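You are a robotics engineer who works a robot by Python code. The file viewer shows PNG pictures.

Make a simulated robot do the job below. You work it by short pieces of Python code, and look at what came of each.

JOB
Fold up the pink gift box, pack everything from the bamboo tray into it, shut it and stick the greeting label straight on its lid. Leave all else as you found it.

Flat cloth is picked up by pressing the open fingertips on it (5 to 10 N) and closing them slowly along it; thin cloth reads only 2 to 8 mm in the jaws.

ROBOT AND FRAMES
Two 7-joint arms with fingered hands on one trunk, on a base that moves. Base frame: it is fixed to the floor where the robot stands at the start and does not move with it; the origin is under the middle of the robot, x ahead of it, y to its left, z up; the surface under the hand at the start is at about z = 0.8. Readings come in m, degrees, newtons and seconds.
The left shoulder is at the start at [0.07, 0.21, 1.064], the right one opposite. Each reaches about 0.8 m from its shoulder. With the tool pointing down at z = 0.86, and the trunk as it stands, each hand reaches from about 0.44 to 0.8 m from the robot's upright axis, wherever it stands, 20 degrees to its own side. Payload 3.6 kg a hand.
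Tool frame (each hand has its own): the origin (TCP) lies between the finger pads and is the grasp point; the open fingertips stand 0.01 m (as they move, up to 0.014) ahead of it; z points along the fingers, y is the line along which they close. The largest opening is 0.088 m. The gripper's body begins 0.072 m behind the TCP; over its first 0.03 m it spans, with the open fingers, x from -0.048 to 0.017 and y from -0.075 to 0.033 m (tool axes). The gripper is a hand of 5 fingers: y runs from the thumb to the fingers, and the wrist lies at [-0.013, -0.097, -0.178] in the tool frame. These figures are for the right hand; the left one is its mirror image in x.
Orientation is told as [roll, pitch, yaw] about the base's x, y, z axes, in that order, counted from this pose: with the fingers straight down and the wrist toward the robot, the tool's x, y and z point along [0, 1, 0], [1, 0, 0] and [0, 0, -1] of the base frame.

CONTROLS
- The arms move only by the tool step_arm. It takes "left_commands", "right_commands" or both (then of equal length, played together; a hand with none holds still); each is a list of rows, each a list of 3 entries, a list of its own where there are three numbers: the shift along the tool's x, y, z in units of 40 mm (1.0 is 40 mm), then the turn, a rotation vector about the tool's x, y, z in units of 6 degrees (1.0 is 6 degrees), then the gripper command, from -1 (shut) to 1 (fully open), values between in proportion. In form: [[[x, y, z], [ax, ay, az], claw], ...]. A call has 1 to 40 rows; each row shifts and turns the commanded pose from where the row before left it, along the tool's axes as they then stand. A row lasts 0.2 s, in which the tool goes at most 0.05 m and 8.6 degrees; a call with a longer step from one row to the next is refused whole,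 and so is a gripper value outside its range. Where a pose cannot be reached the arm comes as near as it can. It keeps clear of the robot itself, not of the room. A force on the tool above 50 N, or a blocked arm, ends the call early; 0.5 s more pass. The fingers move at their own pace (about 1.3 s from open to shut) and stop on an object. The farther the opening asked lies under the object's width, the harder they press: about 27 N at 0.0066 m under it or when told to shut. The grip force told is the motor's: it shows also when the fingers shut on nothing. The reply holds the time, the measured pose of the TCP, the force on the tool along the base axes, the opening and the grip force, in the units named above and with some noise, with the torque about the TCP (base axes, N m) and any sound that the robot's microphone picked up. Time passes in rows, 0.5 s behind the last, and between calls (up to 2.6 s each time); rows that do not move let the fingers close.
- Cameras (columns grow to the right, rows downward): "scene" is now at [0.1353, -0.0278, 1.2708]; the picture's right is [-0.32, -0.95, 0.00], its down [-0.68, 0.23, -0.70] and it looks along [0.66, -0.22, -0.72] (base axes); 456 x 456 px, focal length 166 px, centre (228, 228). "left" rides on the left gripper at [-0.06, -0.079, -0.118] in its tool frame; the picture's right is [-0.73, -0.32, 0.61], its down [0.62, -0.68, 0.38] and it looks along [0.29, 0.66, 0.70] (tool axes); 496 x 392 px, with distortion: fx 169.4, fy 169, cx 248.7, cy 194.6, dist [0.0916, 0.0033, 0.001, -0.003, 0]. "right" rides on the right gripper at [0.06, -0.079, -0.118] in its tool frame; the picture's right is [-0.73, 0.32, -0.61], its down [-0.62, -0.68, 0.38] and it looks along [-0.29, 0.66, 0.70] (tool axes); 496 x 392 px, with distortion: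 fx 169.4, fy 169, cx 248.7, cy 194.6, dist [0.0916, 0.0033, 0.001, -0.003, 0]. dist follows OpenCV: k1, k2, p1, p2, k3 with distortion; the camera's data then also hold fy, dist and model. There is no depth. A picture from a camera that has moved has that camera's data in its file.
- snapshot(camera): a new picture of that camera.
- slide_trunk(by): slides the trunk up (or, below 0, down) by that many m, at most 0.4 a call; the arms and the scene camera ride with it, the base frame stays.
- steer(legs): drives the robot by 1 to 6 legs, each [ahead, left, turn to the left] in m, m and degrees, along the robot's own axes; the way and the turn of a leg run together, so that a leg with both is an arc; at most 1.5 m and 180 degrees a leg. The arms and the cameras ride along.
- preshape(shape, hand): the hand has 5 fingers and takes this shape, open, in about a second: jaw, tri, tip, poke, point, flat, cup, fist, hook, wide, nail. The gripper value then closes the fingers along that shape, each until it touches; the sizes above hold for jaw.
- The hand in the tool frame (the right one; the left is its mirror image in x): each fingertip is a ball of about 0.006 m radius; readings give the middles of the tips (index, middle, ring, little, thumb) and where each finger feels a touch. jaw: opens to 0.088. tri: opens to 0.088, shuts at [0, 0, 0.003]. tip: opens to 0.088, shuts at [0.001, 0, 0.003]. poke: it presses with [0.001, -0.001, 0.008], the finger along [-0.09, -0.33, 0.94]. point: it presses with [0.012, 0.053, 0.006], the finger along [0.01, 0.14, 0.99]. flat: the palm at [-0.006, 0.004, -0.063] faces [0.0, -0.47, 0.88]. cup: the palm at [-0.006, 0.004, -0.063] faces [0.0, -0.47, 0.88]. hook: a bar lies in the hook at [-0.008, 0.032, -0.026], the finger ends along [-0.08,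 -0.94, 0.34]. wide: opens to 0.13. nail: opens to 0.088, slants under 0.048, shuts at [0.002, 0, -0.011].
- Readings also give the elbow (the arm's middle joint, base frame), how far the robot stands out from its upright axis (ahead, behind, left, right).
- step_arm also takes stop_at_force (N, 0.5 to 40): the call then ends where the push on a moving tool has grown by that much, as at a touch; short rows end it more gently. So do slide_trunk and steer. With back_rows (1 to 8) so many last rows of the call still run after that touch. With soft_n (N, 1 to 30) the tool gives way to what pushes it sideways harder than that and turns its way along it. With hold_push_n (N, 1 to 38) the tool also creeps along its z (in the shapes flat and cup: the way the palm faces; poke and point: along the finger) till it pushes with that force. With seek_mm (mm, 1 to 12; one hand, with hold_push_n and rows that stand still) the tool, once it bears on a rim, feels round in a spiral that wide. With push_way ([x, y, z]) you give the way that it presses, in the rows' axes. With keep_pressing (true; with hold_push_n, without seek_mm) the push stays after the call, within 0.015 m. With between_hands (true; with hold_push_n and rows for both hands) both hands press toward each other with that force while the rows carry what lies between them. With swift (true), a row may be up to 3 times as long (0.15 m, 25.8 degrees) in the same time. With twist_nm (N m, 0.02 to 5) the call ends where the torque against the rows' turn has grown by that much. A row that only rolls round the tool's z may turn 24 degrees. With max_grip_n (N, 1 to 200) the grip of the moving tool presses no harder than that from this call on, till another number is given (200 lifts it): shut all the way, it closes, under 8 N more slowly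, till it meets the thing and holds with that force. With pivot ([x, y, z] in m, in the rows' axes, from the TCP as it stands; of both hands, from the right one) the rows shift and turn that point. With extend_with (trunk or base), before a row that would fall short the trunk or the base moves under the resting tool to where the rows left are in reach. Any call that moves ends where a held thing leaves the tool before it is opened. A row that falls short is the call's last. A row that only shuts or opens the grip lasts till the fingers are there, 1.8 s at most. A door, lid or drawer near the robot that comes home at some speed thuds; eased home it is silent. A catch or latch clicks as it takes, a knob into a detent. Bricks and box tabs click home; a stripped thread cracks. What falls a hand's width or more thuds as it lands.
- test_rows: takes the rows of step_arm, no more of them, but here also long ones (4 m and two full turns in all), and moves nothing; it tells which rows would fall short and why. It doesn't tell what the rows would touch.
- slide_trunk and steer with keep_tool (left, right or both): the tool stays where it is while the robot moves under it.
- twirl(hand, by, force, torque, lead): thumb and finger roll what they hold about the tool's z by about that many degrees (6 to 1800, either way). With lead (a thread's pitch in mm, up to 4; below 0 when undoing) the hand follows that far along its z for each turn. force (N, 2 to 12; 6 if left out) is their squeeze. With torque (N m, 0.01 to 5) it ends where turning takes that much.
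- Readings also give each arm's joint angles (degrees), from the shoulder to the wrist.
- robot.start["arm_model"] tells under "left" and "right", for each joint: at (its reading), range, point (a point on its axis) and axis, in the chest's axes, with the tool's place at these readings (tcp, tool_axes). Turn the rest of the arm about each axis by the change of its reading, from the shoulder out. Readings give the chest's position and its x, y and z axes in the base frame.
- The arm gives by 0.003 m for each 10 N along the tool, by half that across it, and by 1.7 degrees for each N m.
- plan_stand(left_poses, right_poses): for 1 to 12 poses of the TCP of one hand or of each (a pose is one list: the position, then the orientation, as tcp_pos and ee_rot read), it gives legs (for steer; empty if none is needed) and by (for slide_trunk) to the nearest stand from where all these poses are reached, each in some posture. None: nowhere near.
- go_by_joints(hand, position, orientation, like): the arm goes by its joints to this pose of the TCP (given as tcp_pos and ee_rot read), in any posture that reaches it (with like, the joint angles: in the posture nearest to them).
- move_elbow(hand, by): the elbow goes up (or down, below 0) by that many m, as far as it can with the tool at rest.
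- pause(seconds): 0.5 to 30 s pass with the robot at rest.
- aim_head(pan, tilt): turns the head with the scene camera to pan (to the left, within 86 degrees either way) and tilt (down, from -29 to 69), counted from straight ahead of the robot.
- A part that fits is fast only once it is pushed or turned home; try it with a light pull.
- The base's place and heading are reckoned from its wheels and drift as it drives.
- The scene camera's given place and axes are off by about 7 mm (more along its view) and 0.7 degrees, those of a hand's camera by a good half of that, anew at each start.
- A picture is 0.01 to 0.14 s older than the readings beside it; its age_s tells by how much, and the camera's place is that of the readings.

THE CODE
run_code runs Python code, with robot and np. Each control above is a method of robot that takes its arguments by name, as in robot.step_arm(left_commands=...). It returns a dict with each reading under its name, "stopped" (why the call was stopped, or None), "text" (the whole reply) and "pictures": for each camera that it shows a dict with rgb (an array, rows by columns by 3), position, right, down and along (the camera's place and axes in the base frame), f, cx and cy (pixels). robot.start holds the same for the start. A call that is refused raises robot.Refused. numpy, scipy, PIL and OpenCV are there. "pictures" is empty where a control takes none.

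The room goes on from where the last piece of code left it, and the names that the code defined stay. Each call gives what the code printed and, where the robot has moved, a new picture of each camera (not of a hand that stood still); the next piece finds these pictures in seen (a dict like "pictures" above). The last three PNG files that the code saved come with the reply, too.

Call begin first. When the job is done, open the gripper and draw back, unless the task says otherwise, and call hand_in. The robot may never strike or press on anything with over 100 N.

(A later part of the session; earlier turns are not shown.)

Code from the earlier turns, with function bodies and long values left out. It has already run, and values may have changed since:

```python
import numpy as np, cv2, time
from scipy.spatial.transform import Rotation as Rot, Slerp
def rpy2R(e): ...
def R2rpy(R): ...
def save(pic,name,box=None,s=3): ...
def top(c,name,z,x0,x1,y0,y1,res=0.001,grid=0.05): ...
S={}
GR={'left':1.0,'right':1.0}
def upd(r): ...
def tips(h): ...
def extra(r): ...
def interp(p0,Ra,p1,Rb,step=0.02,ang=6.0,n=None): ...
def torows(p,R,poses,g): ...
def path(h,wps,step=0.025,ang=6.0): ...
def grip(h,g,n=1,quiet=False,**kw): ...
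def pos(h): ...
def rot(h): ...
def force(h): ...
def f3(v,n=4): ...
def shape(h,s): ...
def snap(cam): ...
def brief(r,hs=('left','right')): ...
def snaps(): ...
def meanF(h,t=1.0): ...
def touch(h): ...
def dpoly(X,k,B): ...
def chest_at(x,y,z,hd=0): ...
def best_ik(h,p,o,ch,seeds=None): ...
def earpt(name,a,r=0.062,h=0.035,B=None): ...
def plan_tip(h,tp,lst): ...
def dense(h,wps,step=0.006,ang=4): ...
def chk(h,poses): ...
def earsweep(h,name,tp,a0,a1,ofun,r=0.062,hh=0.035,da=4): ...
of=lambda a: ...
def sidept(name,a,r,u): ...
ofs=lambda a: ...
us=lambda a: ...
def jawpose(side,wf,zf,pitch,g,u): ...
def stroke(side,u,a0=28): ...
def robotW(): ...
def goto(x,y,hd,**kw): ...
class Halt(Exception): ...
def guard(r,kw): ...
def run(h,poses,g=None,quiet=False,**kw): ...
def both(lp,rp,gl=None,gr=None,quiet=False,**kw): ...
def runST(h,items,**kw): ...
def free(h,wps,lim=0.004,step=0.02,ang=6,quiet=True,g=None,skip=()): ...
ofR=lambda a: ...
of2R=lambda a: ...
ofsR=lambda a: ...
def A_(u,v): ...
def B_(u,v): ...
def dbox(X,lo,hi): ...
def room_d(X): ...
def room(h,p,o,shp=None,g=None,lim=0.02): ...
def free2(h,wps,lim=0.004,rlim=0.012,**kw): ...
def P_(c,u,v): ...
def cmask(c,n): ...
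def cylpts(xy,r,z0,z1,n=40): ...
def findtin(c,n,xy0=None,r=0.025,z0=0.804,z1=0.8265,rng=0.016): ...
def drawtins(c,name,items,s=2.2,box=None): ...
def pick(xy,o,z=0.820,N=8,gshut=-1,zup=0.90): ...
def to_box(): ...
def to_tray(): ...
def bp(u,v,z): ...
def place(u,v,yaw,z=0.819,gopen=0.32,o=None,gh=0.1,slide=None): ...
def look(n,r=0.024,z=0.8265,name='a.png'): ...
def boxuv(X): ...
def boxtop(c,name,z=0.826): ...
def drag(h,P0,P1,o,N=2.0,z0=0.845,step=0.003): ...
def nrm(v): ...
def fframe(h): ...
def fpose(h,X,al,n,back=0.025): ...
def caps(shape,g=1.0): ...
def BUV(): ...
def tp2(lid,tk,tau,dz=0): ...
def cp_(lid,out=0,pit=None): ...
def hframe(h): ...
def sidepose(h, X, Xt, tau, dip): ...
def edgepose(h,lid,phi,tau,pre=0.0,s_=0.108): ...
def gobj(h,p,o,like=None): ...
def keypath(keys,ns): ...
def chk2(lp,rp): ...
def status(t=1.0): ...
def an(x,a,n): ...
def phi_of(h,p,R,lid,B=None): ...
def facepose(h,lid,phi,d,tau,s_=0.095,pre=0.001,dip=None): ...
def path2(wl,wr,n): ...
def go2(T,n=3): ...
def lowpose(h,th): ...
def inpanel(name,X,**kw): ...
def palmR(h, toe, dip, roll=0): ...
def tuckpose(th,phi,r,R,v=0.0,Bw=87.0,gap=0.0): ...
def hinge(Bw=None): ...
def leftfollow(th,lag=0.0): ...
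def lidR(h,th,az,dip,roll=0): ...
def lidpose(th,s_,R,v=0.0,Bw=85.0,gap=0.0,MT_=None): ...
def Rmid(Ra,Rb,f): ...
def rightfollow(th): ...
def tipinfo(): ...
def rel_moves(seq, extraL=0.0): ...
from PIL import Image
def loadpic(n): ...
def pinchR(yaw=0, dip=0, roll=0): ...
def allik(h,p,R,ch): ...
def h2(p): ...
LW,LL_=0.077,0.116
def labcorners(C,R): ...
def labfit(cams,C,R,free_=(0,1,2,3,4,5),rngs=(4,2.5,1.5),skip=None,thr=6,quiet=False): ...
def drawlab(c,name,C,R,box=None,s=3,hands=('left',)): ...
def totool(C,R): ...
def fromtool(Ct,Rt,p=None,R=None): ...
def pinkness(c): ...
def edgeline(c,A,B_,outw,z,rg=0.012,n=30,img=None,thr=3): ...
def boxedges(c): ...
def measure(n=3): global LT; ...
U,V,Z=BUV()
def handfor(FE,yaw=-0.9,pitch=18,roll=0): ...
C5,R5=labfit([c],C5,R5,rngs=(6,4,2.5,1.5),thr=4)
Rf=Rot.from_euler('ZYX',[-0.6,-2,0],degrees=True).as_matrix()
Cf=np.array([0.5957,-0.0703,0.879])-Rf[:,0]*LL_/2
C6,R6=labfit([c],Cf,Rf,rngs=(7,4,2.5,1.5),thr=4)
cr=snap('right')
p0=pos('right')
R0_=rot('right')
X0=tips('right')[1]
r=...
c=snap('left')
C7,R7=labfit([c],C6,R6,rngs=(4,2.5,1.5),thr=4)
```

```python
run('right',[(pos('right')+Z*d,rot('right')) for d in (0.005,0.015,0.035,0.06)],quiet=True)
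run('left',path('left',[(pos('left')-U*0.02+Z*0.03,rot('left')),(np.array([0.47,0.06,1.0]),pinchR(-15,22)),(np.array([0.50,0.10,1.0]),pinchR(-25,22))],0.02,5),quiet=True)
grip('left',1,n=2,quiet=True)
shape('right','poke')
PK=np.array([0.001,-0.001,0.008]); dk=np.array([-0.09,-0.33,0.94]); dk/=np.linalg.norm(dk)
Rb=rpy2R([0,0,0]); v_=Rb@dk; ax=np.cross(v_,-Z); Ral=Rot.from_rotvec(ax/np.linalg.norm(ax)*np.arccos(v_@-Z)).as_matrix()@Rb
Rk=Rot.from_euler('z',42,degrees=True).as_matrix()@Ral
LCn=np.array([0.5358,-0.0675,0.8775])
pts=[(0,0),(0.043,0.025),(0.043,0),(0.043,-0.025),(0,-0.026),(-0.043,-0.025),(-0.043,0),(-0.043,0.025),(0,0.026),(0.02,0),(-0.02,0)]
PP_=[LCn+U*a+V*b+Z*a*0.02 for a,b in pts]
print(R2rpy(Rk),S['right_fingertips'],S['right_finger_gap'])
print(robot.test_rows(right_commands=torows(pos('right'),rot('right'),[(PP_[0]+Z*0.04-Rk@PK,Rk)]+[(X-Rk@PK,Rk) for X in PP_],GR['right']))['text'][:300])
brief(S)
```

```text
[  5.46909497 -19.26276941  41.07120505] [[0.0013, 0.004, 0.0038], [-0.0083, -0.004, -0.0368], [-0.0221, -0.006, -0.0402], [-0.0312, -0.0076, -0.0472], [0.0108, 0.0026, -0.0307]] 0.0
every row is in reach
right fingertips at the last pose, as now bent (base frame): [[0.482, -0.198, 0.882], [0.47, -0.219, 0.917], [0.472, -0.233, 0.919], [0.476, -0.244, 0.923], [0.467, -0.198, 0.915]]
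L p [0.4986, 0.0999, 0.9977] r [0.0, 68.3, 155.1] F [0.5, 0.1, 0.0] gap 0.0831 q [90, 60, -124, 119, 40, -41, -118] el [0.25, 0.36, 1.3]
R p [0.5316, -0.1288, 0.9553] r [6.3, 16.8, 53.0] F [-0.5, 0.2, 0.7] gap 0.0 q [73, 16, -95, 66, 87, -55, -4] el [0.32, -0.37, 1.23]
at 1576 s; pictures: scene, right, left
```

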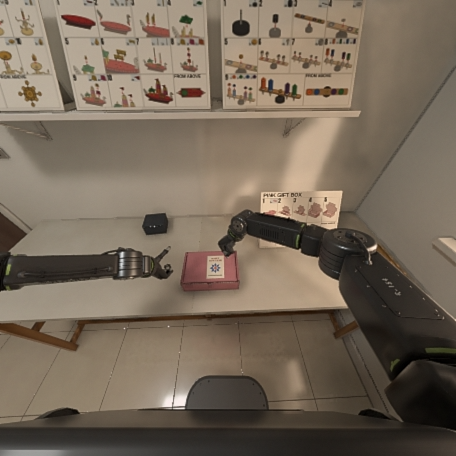

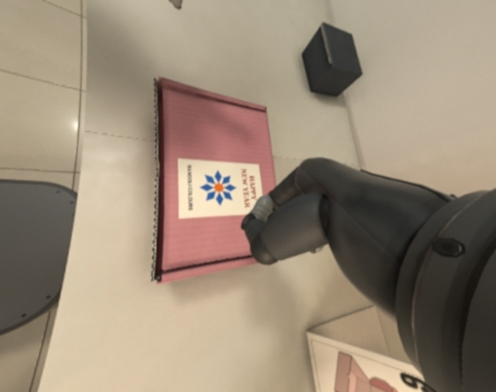

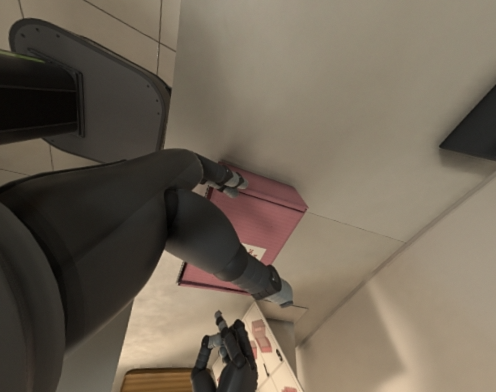

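```python
def presspt(X,N=8,rows=7,up=0.008):
    p=X-Rk@PK
    run('right',interp(pos('right'),rot('right'),p+Z*up,Rk,n=max(2,int(np.linalg.norm(p+Z*up-pos('right'))/0.015)+1)),quiet=True,stop_at_force=4) if False else run('right',path('right',[(p+Z*up,Rk)],0.015,6),quiet=True)
    r=run('right',[(p+Z*d,Rk) for d in (0.005,0.003,0.001,-0.001,-0.003)],quiet=True,stop_at_force=2.5)
    r=upd(robot.step_arm(right_commands=[[[0,0,0],[0,0,0],GR['right']]]*rows,hold_push_n=N,push_way=(rot('right').T@[0,0,-1]).tolist()))
    F=force('right'); Xc=pos('right')+rot('right')@PK
    print(f3([(Xc-LCn)@U,(Xc-LCn)@V,Xc[2]],4),'F',f3(F,1),'mean',f3(meanF('right'),1),r['stopped'],[l for l in extra(r) if 'heard' in l])
    q=pos('right'); run('right',[(q+Z*0.004,Rk),(q+Z*0.010,Rk)],quiet=True)
run('right',path('right',[(PP_[0]+Z*0.04-Rk@PK,Rk)],0.02,6),quiet=True)
presspt(PP_[0],8,12)
cr=snap('right'); save(cr,'r.png',(100,20,360,330),3)
```

```text
[-0.0002, -0.0007, 0.878] F [-0.1, -1.2, 7.3] mean [-0.0, -0.9, 8.2] None []
at 1585 s; pictures: scene, right, r.png
```

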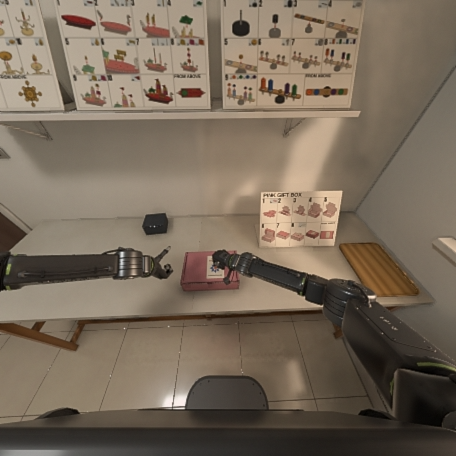

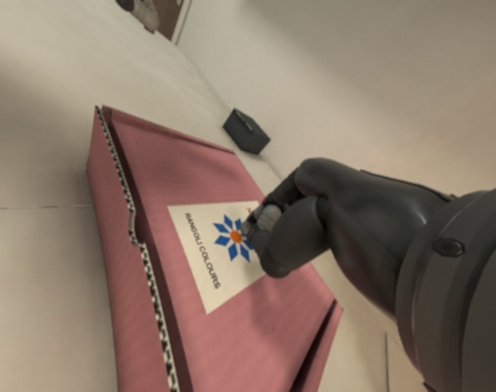

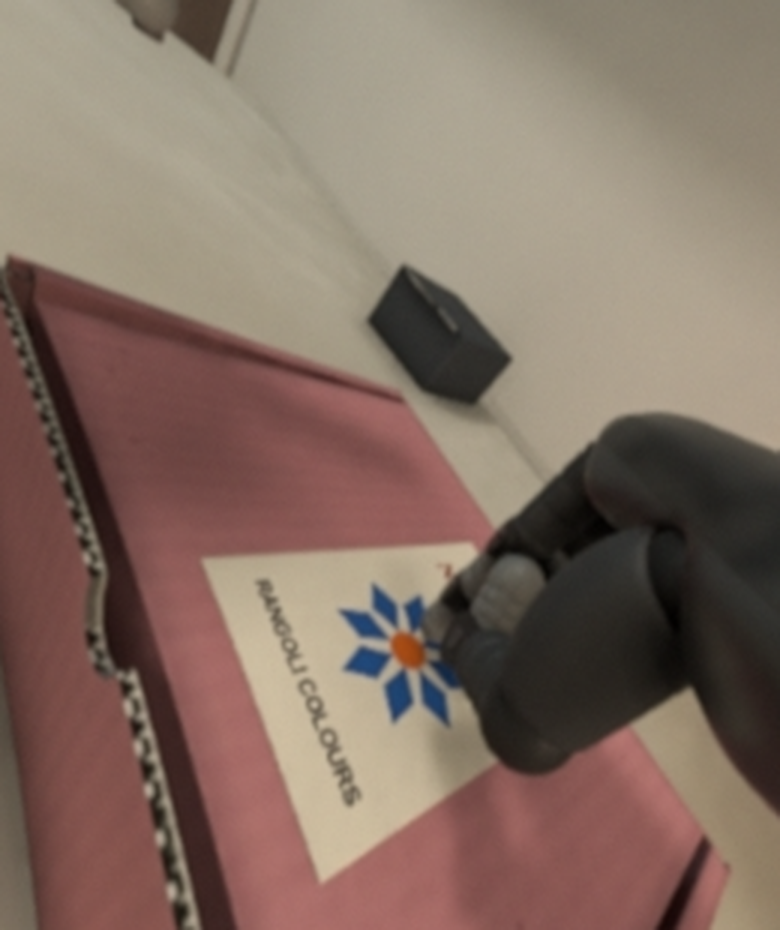

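```python
for X in PP_[1:]: presspt(X,8,9)
presspt(PP_[0],10,10)
run('right',path('right',[(pos('right')+Z*0.06,Rk)],0.02,6),quiet=True)
upd(robot.pause(seconds=0.5))
cr=snap('right'); save(cr,'r.png',None,2)
```

```text
[0.0438, 0.0241, 0.8795] F [-0.4, 0.1, 7.7] mean [-0.3, -0.5, 6.5] None []
[0.0441, 0.001, 0.8804] F [-1.2, -0.0, 9.8] mean [-0.9, -0.1, 8.6] None []
[0.0423, -0.0266, 0.8794] F [-2.0, -1.5, 7.8] mean [-1.1, -1.3, 8.1] None []
[0.0005, -0.0255, 0.8782] F [1.3, 1.1, 8.1] mean [2.1, 1.2, 7.2] None []
[-0.0408, -0.0259, 0.8755] F [1.4, 0.7, 7.5] mean [1.2, -0.1, 7.5] None []
[-0.0407, -0.0002, 0.8779] F [-0.8, 0.1, 8.0] mean [-0.8, -0.4, 7.6] None []
[-0.0443, 0.026, 0.876] F [-1.2, -1.0, 7.3] mean [-1.6, -1.3, 8.2] None []
[-0.0001, 0.0256, 0.8779] F [-1.7, -0.2, 7.3] mean [-2.1, -1.0, 7.4] None []
[0.0199, 0.0005, 0.8803] F [-2.7, -0.9, 7.6] mean [-2.8, -1.8, 7.9] None []
[-0.0196, 0.0004, 0.878] F [1.3, 2.0, 7.8] mean [2.4, 1.0, 8.1] None []
[0.0009, 0.0012, 0.8783] F [-0.8, -0.7, 10.4] mean [-0.8, -1.0, 10.1] None []
at 1664 s; pictures: scene, right, r.png
```

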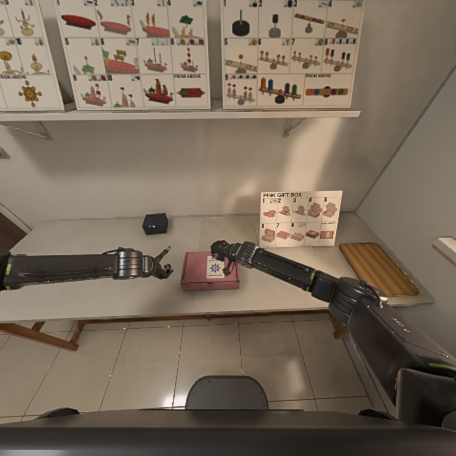

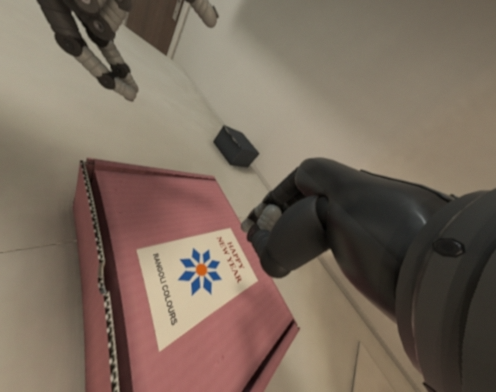

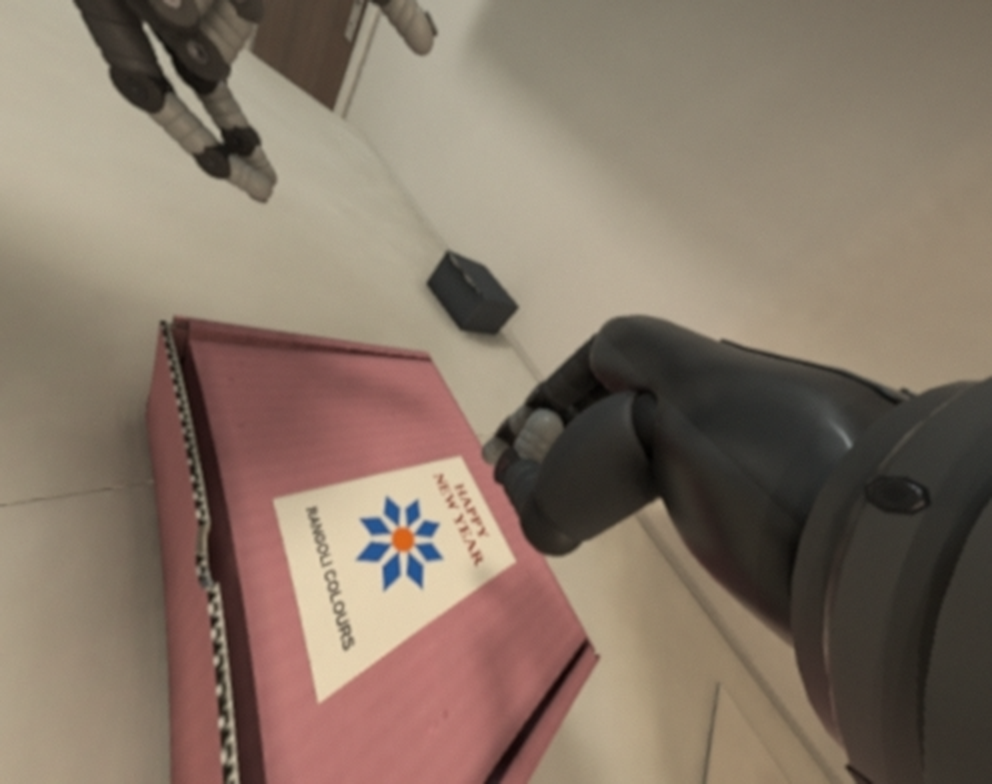

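```python
crA=cr; CA,RA=labfit([crA],LCn,Rot.from_euler('ZYX',[-0.7,-1.7,0],degrees=True).as_matrix(),rngs=(8,4,2.5,1.5),thr=4); pA=pos('right').copy()
def lp_(a,b): return LCn+U*a+V*b+Z*(a*0.035)-Rk@PK
for b,sgn in ((0.025,1),(0.0,-1),(-0.025,1)):
    p=lp_(-sgn*0.046,b)
    run('right',path('right',[(p+Z*0.009,Rk)],0.015,6),quiet=True)
    run('right',[(p+Z*d,Rk) for d in (0.005,0.003,0.001,-0.001,-0.003)],quiet=True,stop_at_force=2.5)
    pw_=(rot('right').T@[0,0,-1]).tolist()
    upd(robot.step_arm(right_commands=[[[0,0,0],[0,0,0],GR['right']]]*3,hold_push_n=6,push_way=pw_))
    q=pos('right'); Rq=rot('right')
    r=run('right',[(q+(U+Z*0.035)*sgn*0.004*k,Rq) for k in range(1,24)],quiet=True,hold_push_n=6,push_way=pw_)
    Xc=pos('right')+rot('right')@PK; print(f3([(Xc-LCn)@U,(Xc-LCn)@V,Xc[2]],4),f3(force('right'),1),r['stopped'],[l for l in extra(r) if 'heard' in l])
    q=pos('right'); run('right',[(q+Z*0.004,Rk),(q+Z*0.012,Rk)],quiet=True)
run('right',path('right',[(pA,Rk)],0.02,6),quiet=True); upd(robot.pause(seconds=0.5))
cr=snap('right'); CB,RB=labfit([cr],CA,RA,rngs=(8,4,2.5,1.5),thr=4); save(cr,'r.png',None,2)
top(crA,'a.png',0.879,0.44,0.64,-0.20,0.10,res=0.0003,grid=0.02); top(cr,'b.png',0.879,0.44,0.64,-0.20,0.10,res=0.0003,grid=0.02)
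```

```text
label [0.5354, -0.0681, 0.8777] yaw,pitch,roll [-0.28, -0.84, -0.25] n 92 med 0.05
[0.0451, 0.0241, 0.8785] [-3.0, 1.0, 5.5] None []
[-0.0466, -0.0002, 0.876] [1.1, -0.3, 5.9] None []
[0.0439, -0.0239, 0.8792] [-1.4, -0.5, 5.0] None []
label [0.5367, -0.0685, 0.879] yaw,pitch,roll [-0.19, -1.11, 0.07] n 92 med 0.12
at 1697 s; pictures: scene, r.png, a.png, b.png
```

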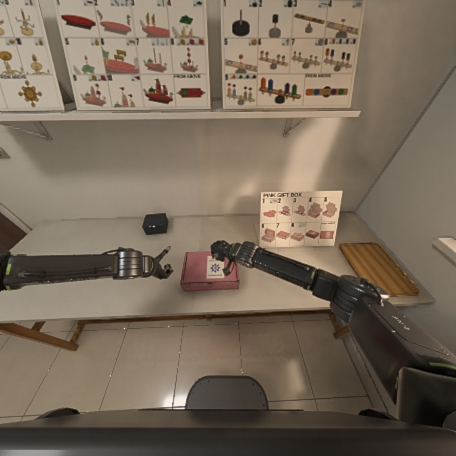

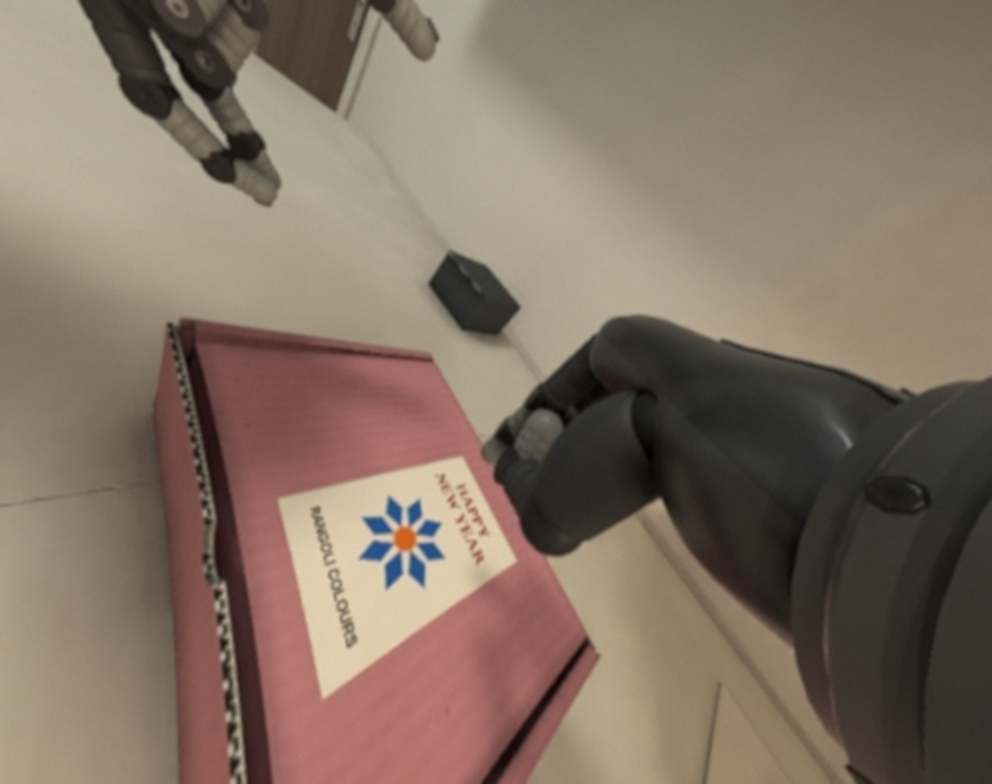

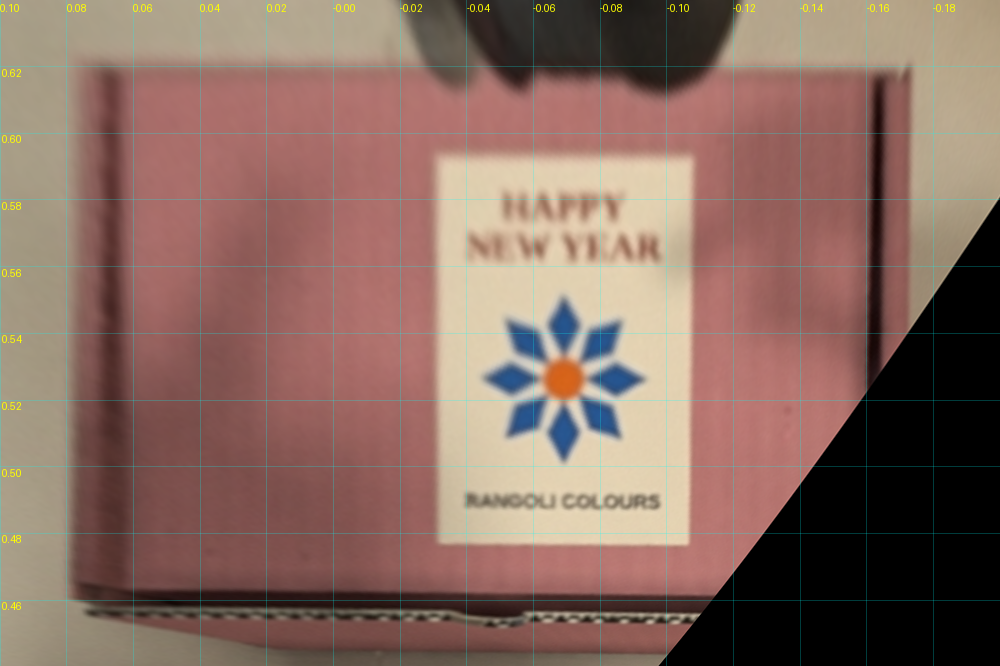

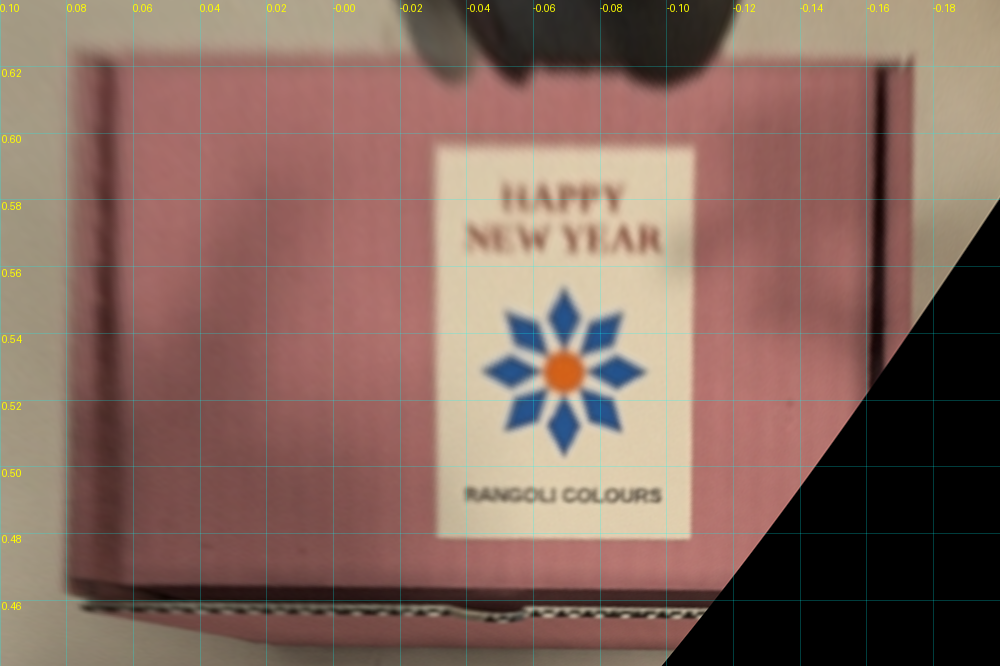

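```python
free2('right',[(pos('right')+Z*0.05-V*0.04,Rk),(np.array([0.38,-0.27,1.05]),Rot.from_euler('z',-15,degrees=True).as_matrix()@Rk)],lim=0.01)
shape('right','jaw'); grip('right',1,n=2,quiet=True)
free2('left',[(np.array([0.47,0.19,1.06]),pinchR(-25,20))],lim=0.01)
shape('left','jaw'); grip('left',1,n=2,quiet=True)
r=upd(robot.pause(seconds=25)); brief(r)
cs=snaps()
c00=loadpic('000_scene')
top(c00,'a.png',0.805,0.35,1.0,-1.05,0.45,res=0.0012,grid=0.1); top(cs[0],'b.png',0.805,0.35,1.0,-1.05,0.45,res=0.0012,grid=0.1)
Image.fromarray(np.vstack([np.array(Image.open('a.png').convert('RGB')),np.array(Image.open('b.png').convert('RGB'))])).save('a.png')
save(cs[2],'r.png',None,2); save(cs[0],'s.png',(130,170,430,320),4)
```

```text
L p [0.4708, 0.1925, 1.0613] r [-0.2, 69.6, 154.7] F [-0.2, 0.1, 0.2] gap 0.0831 q [102, 84, -124, 126, 60, -42, -149] el [0.14, 0.41, 1.31]
R p [0.383, -0.2686, 1.0491] r [5.6, -19.6, 26.1] F [0.1, 0.1, 0.2] gap 0.0878 q [30, 74, -60, 138, 19, -37, 57] el [0.09, -0.6, 1.23]
   >> ['left_mean force: [-0.06, 0.04, 0.03]', 'right_mean force: [0.01, -0.05, -0.03]']
at 1731 s; pictures: scene, right, left, a.png, r.png, s.png
```

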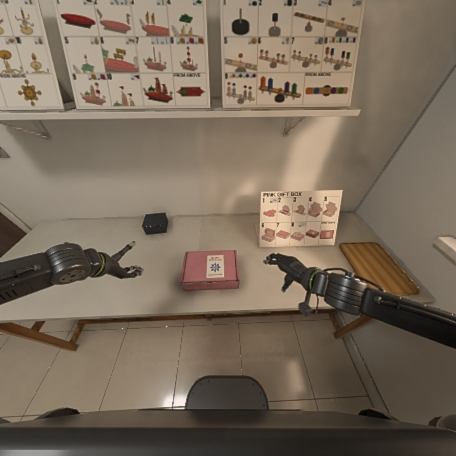

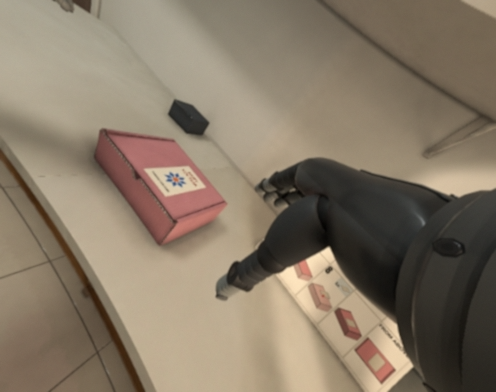

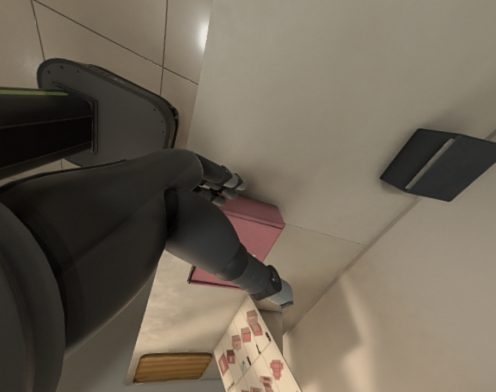

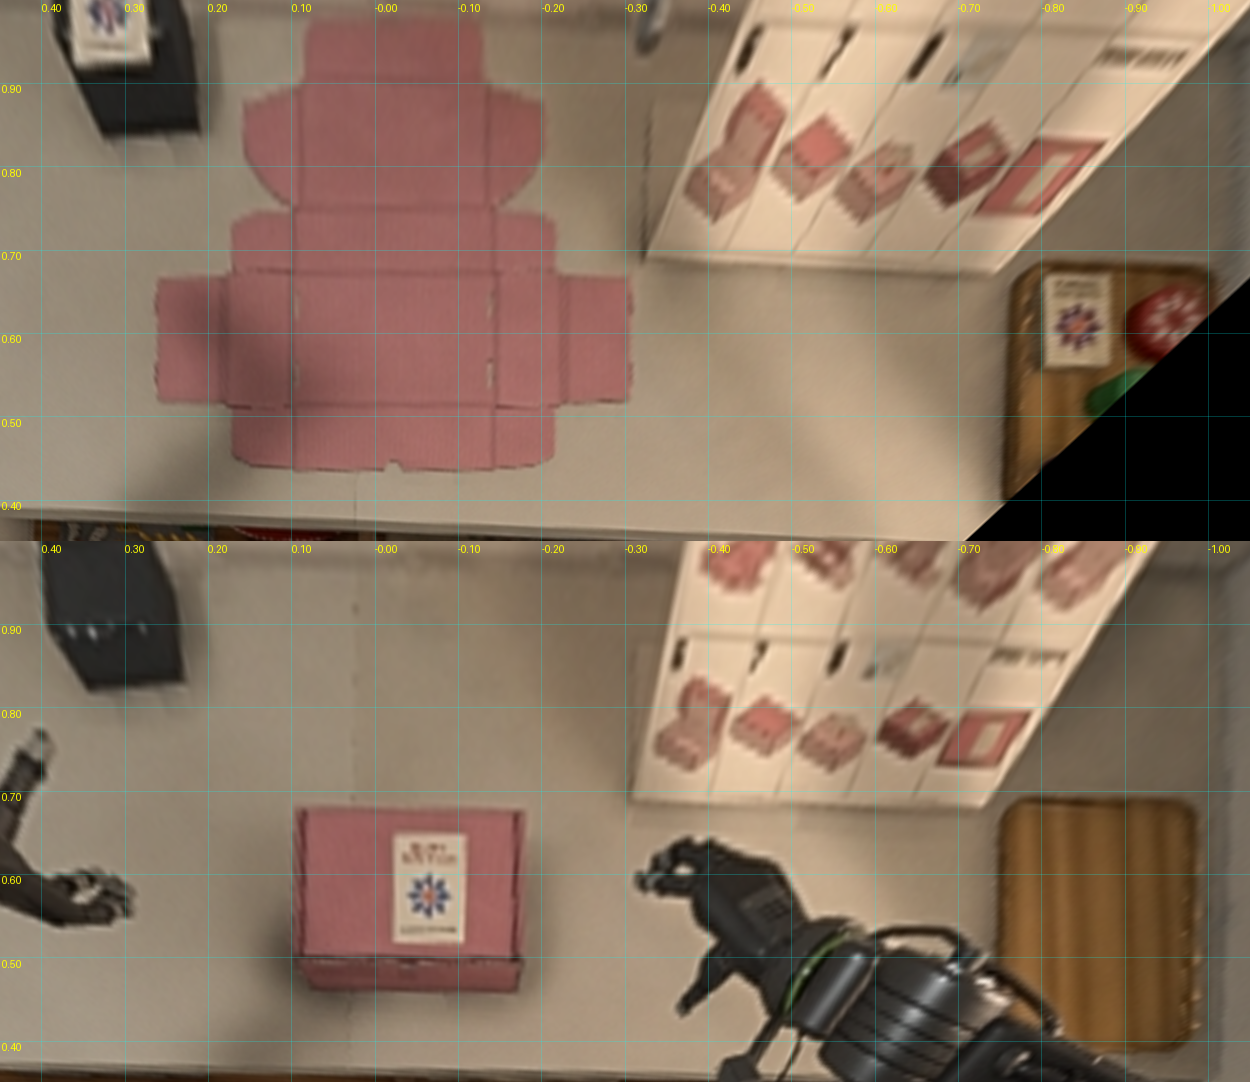

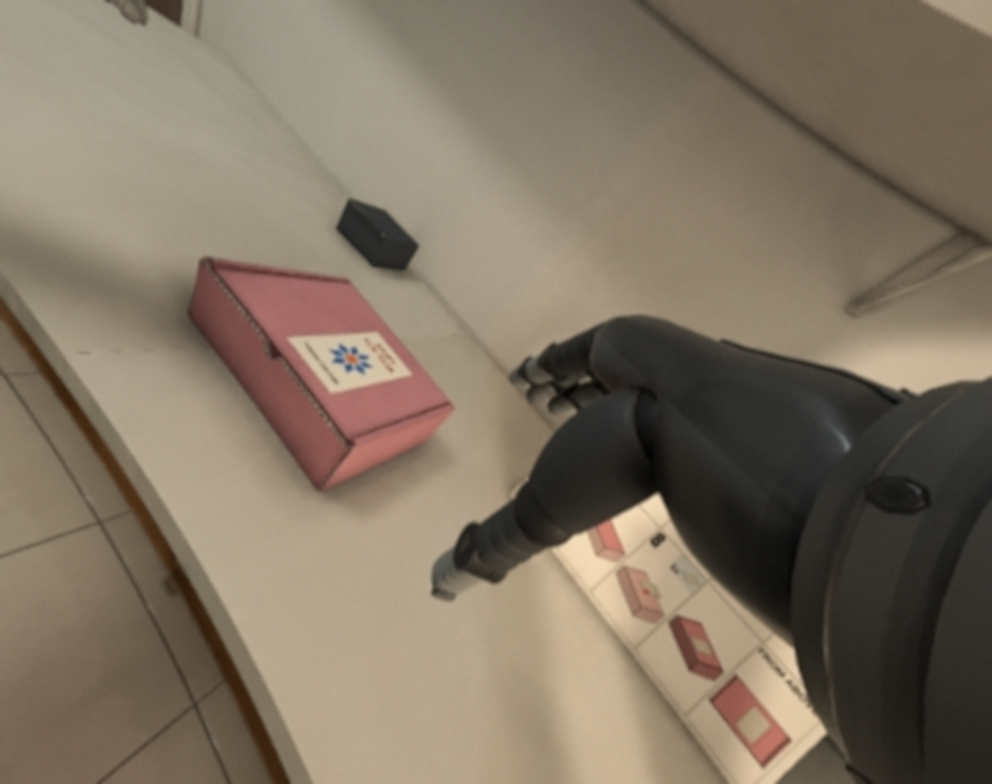

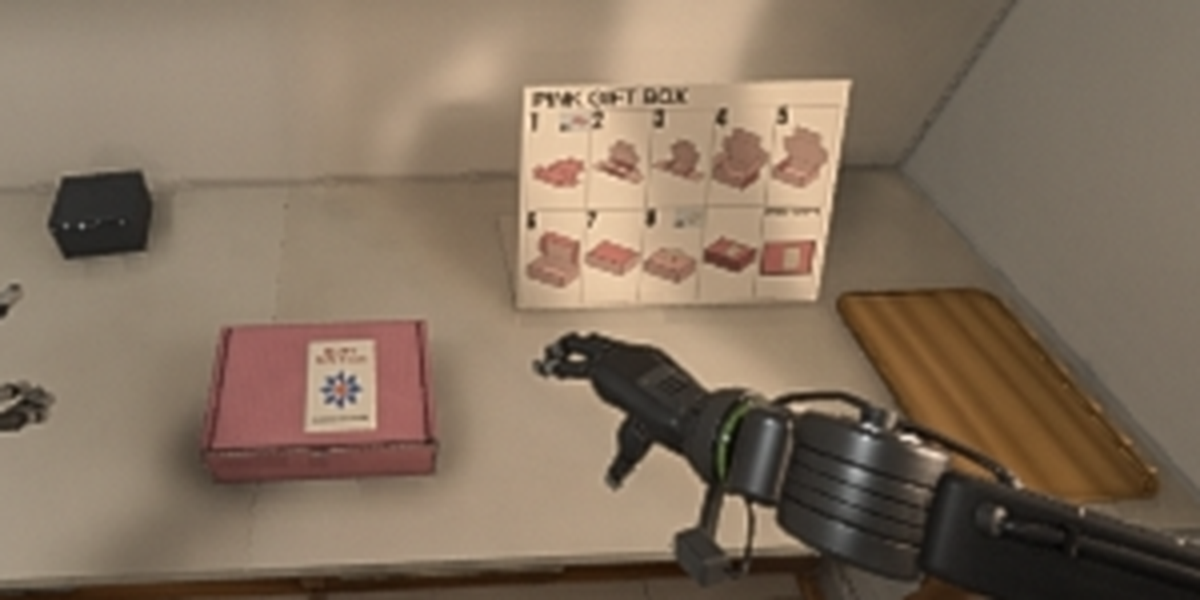

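Request:
hand_in()

```text
Handed in.
```

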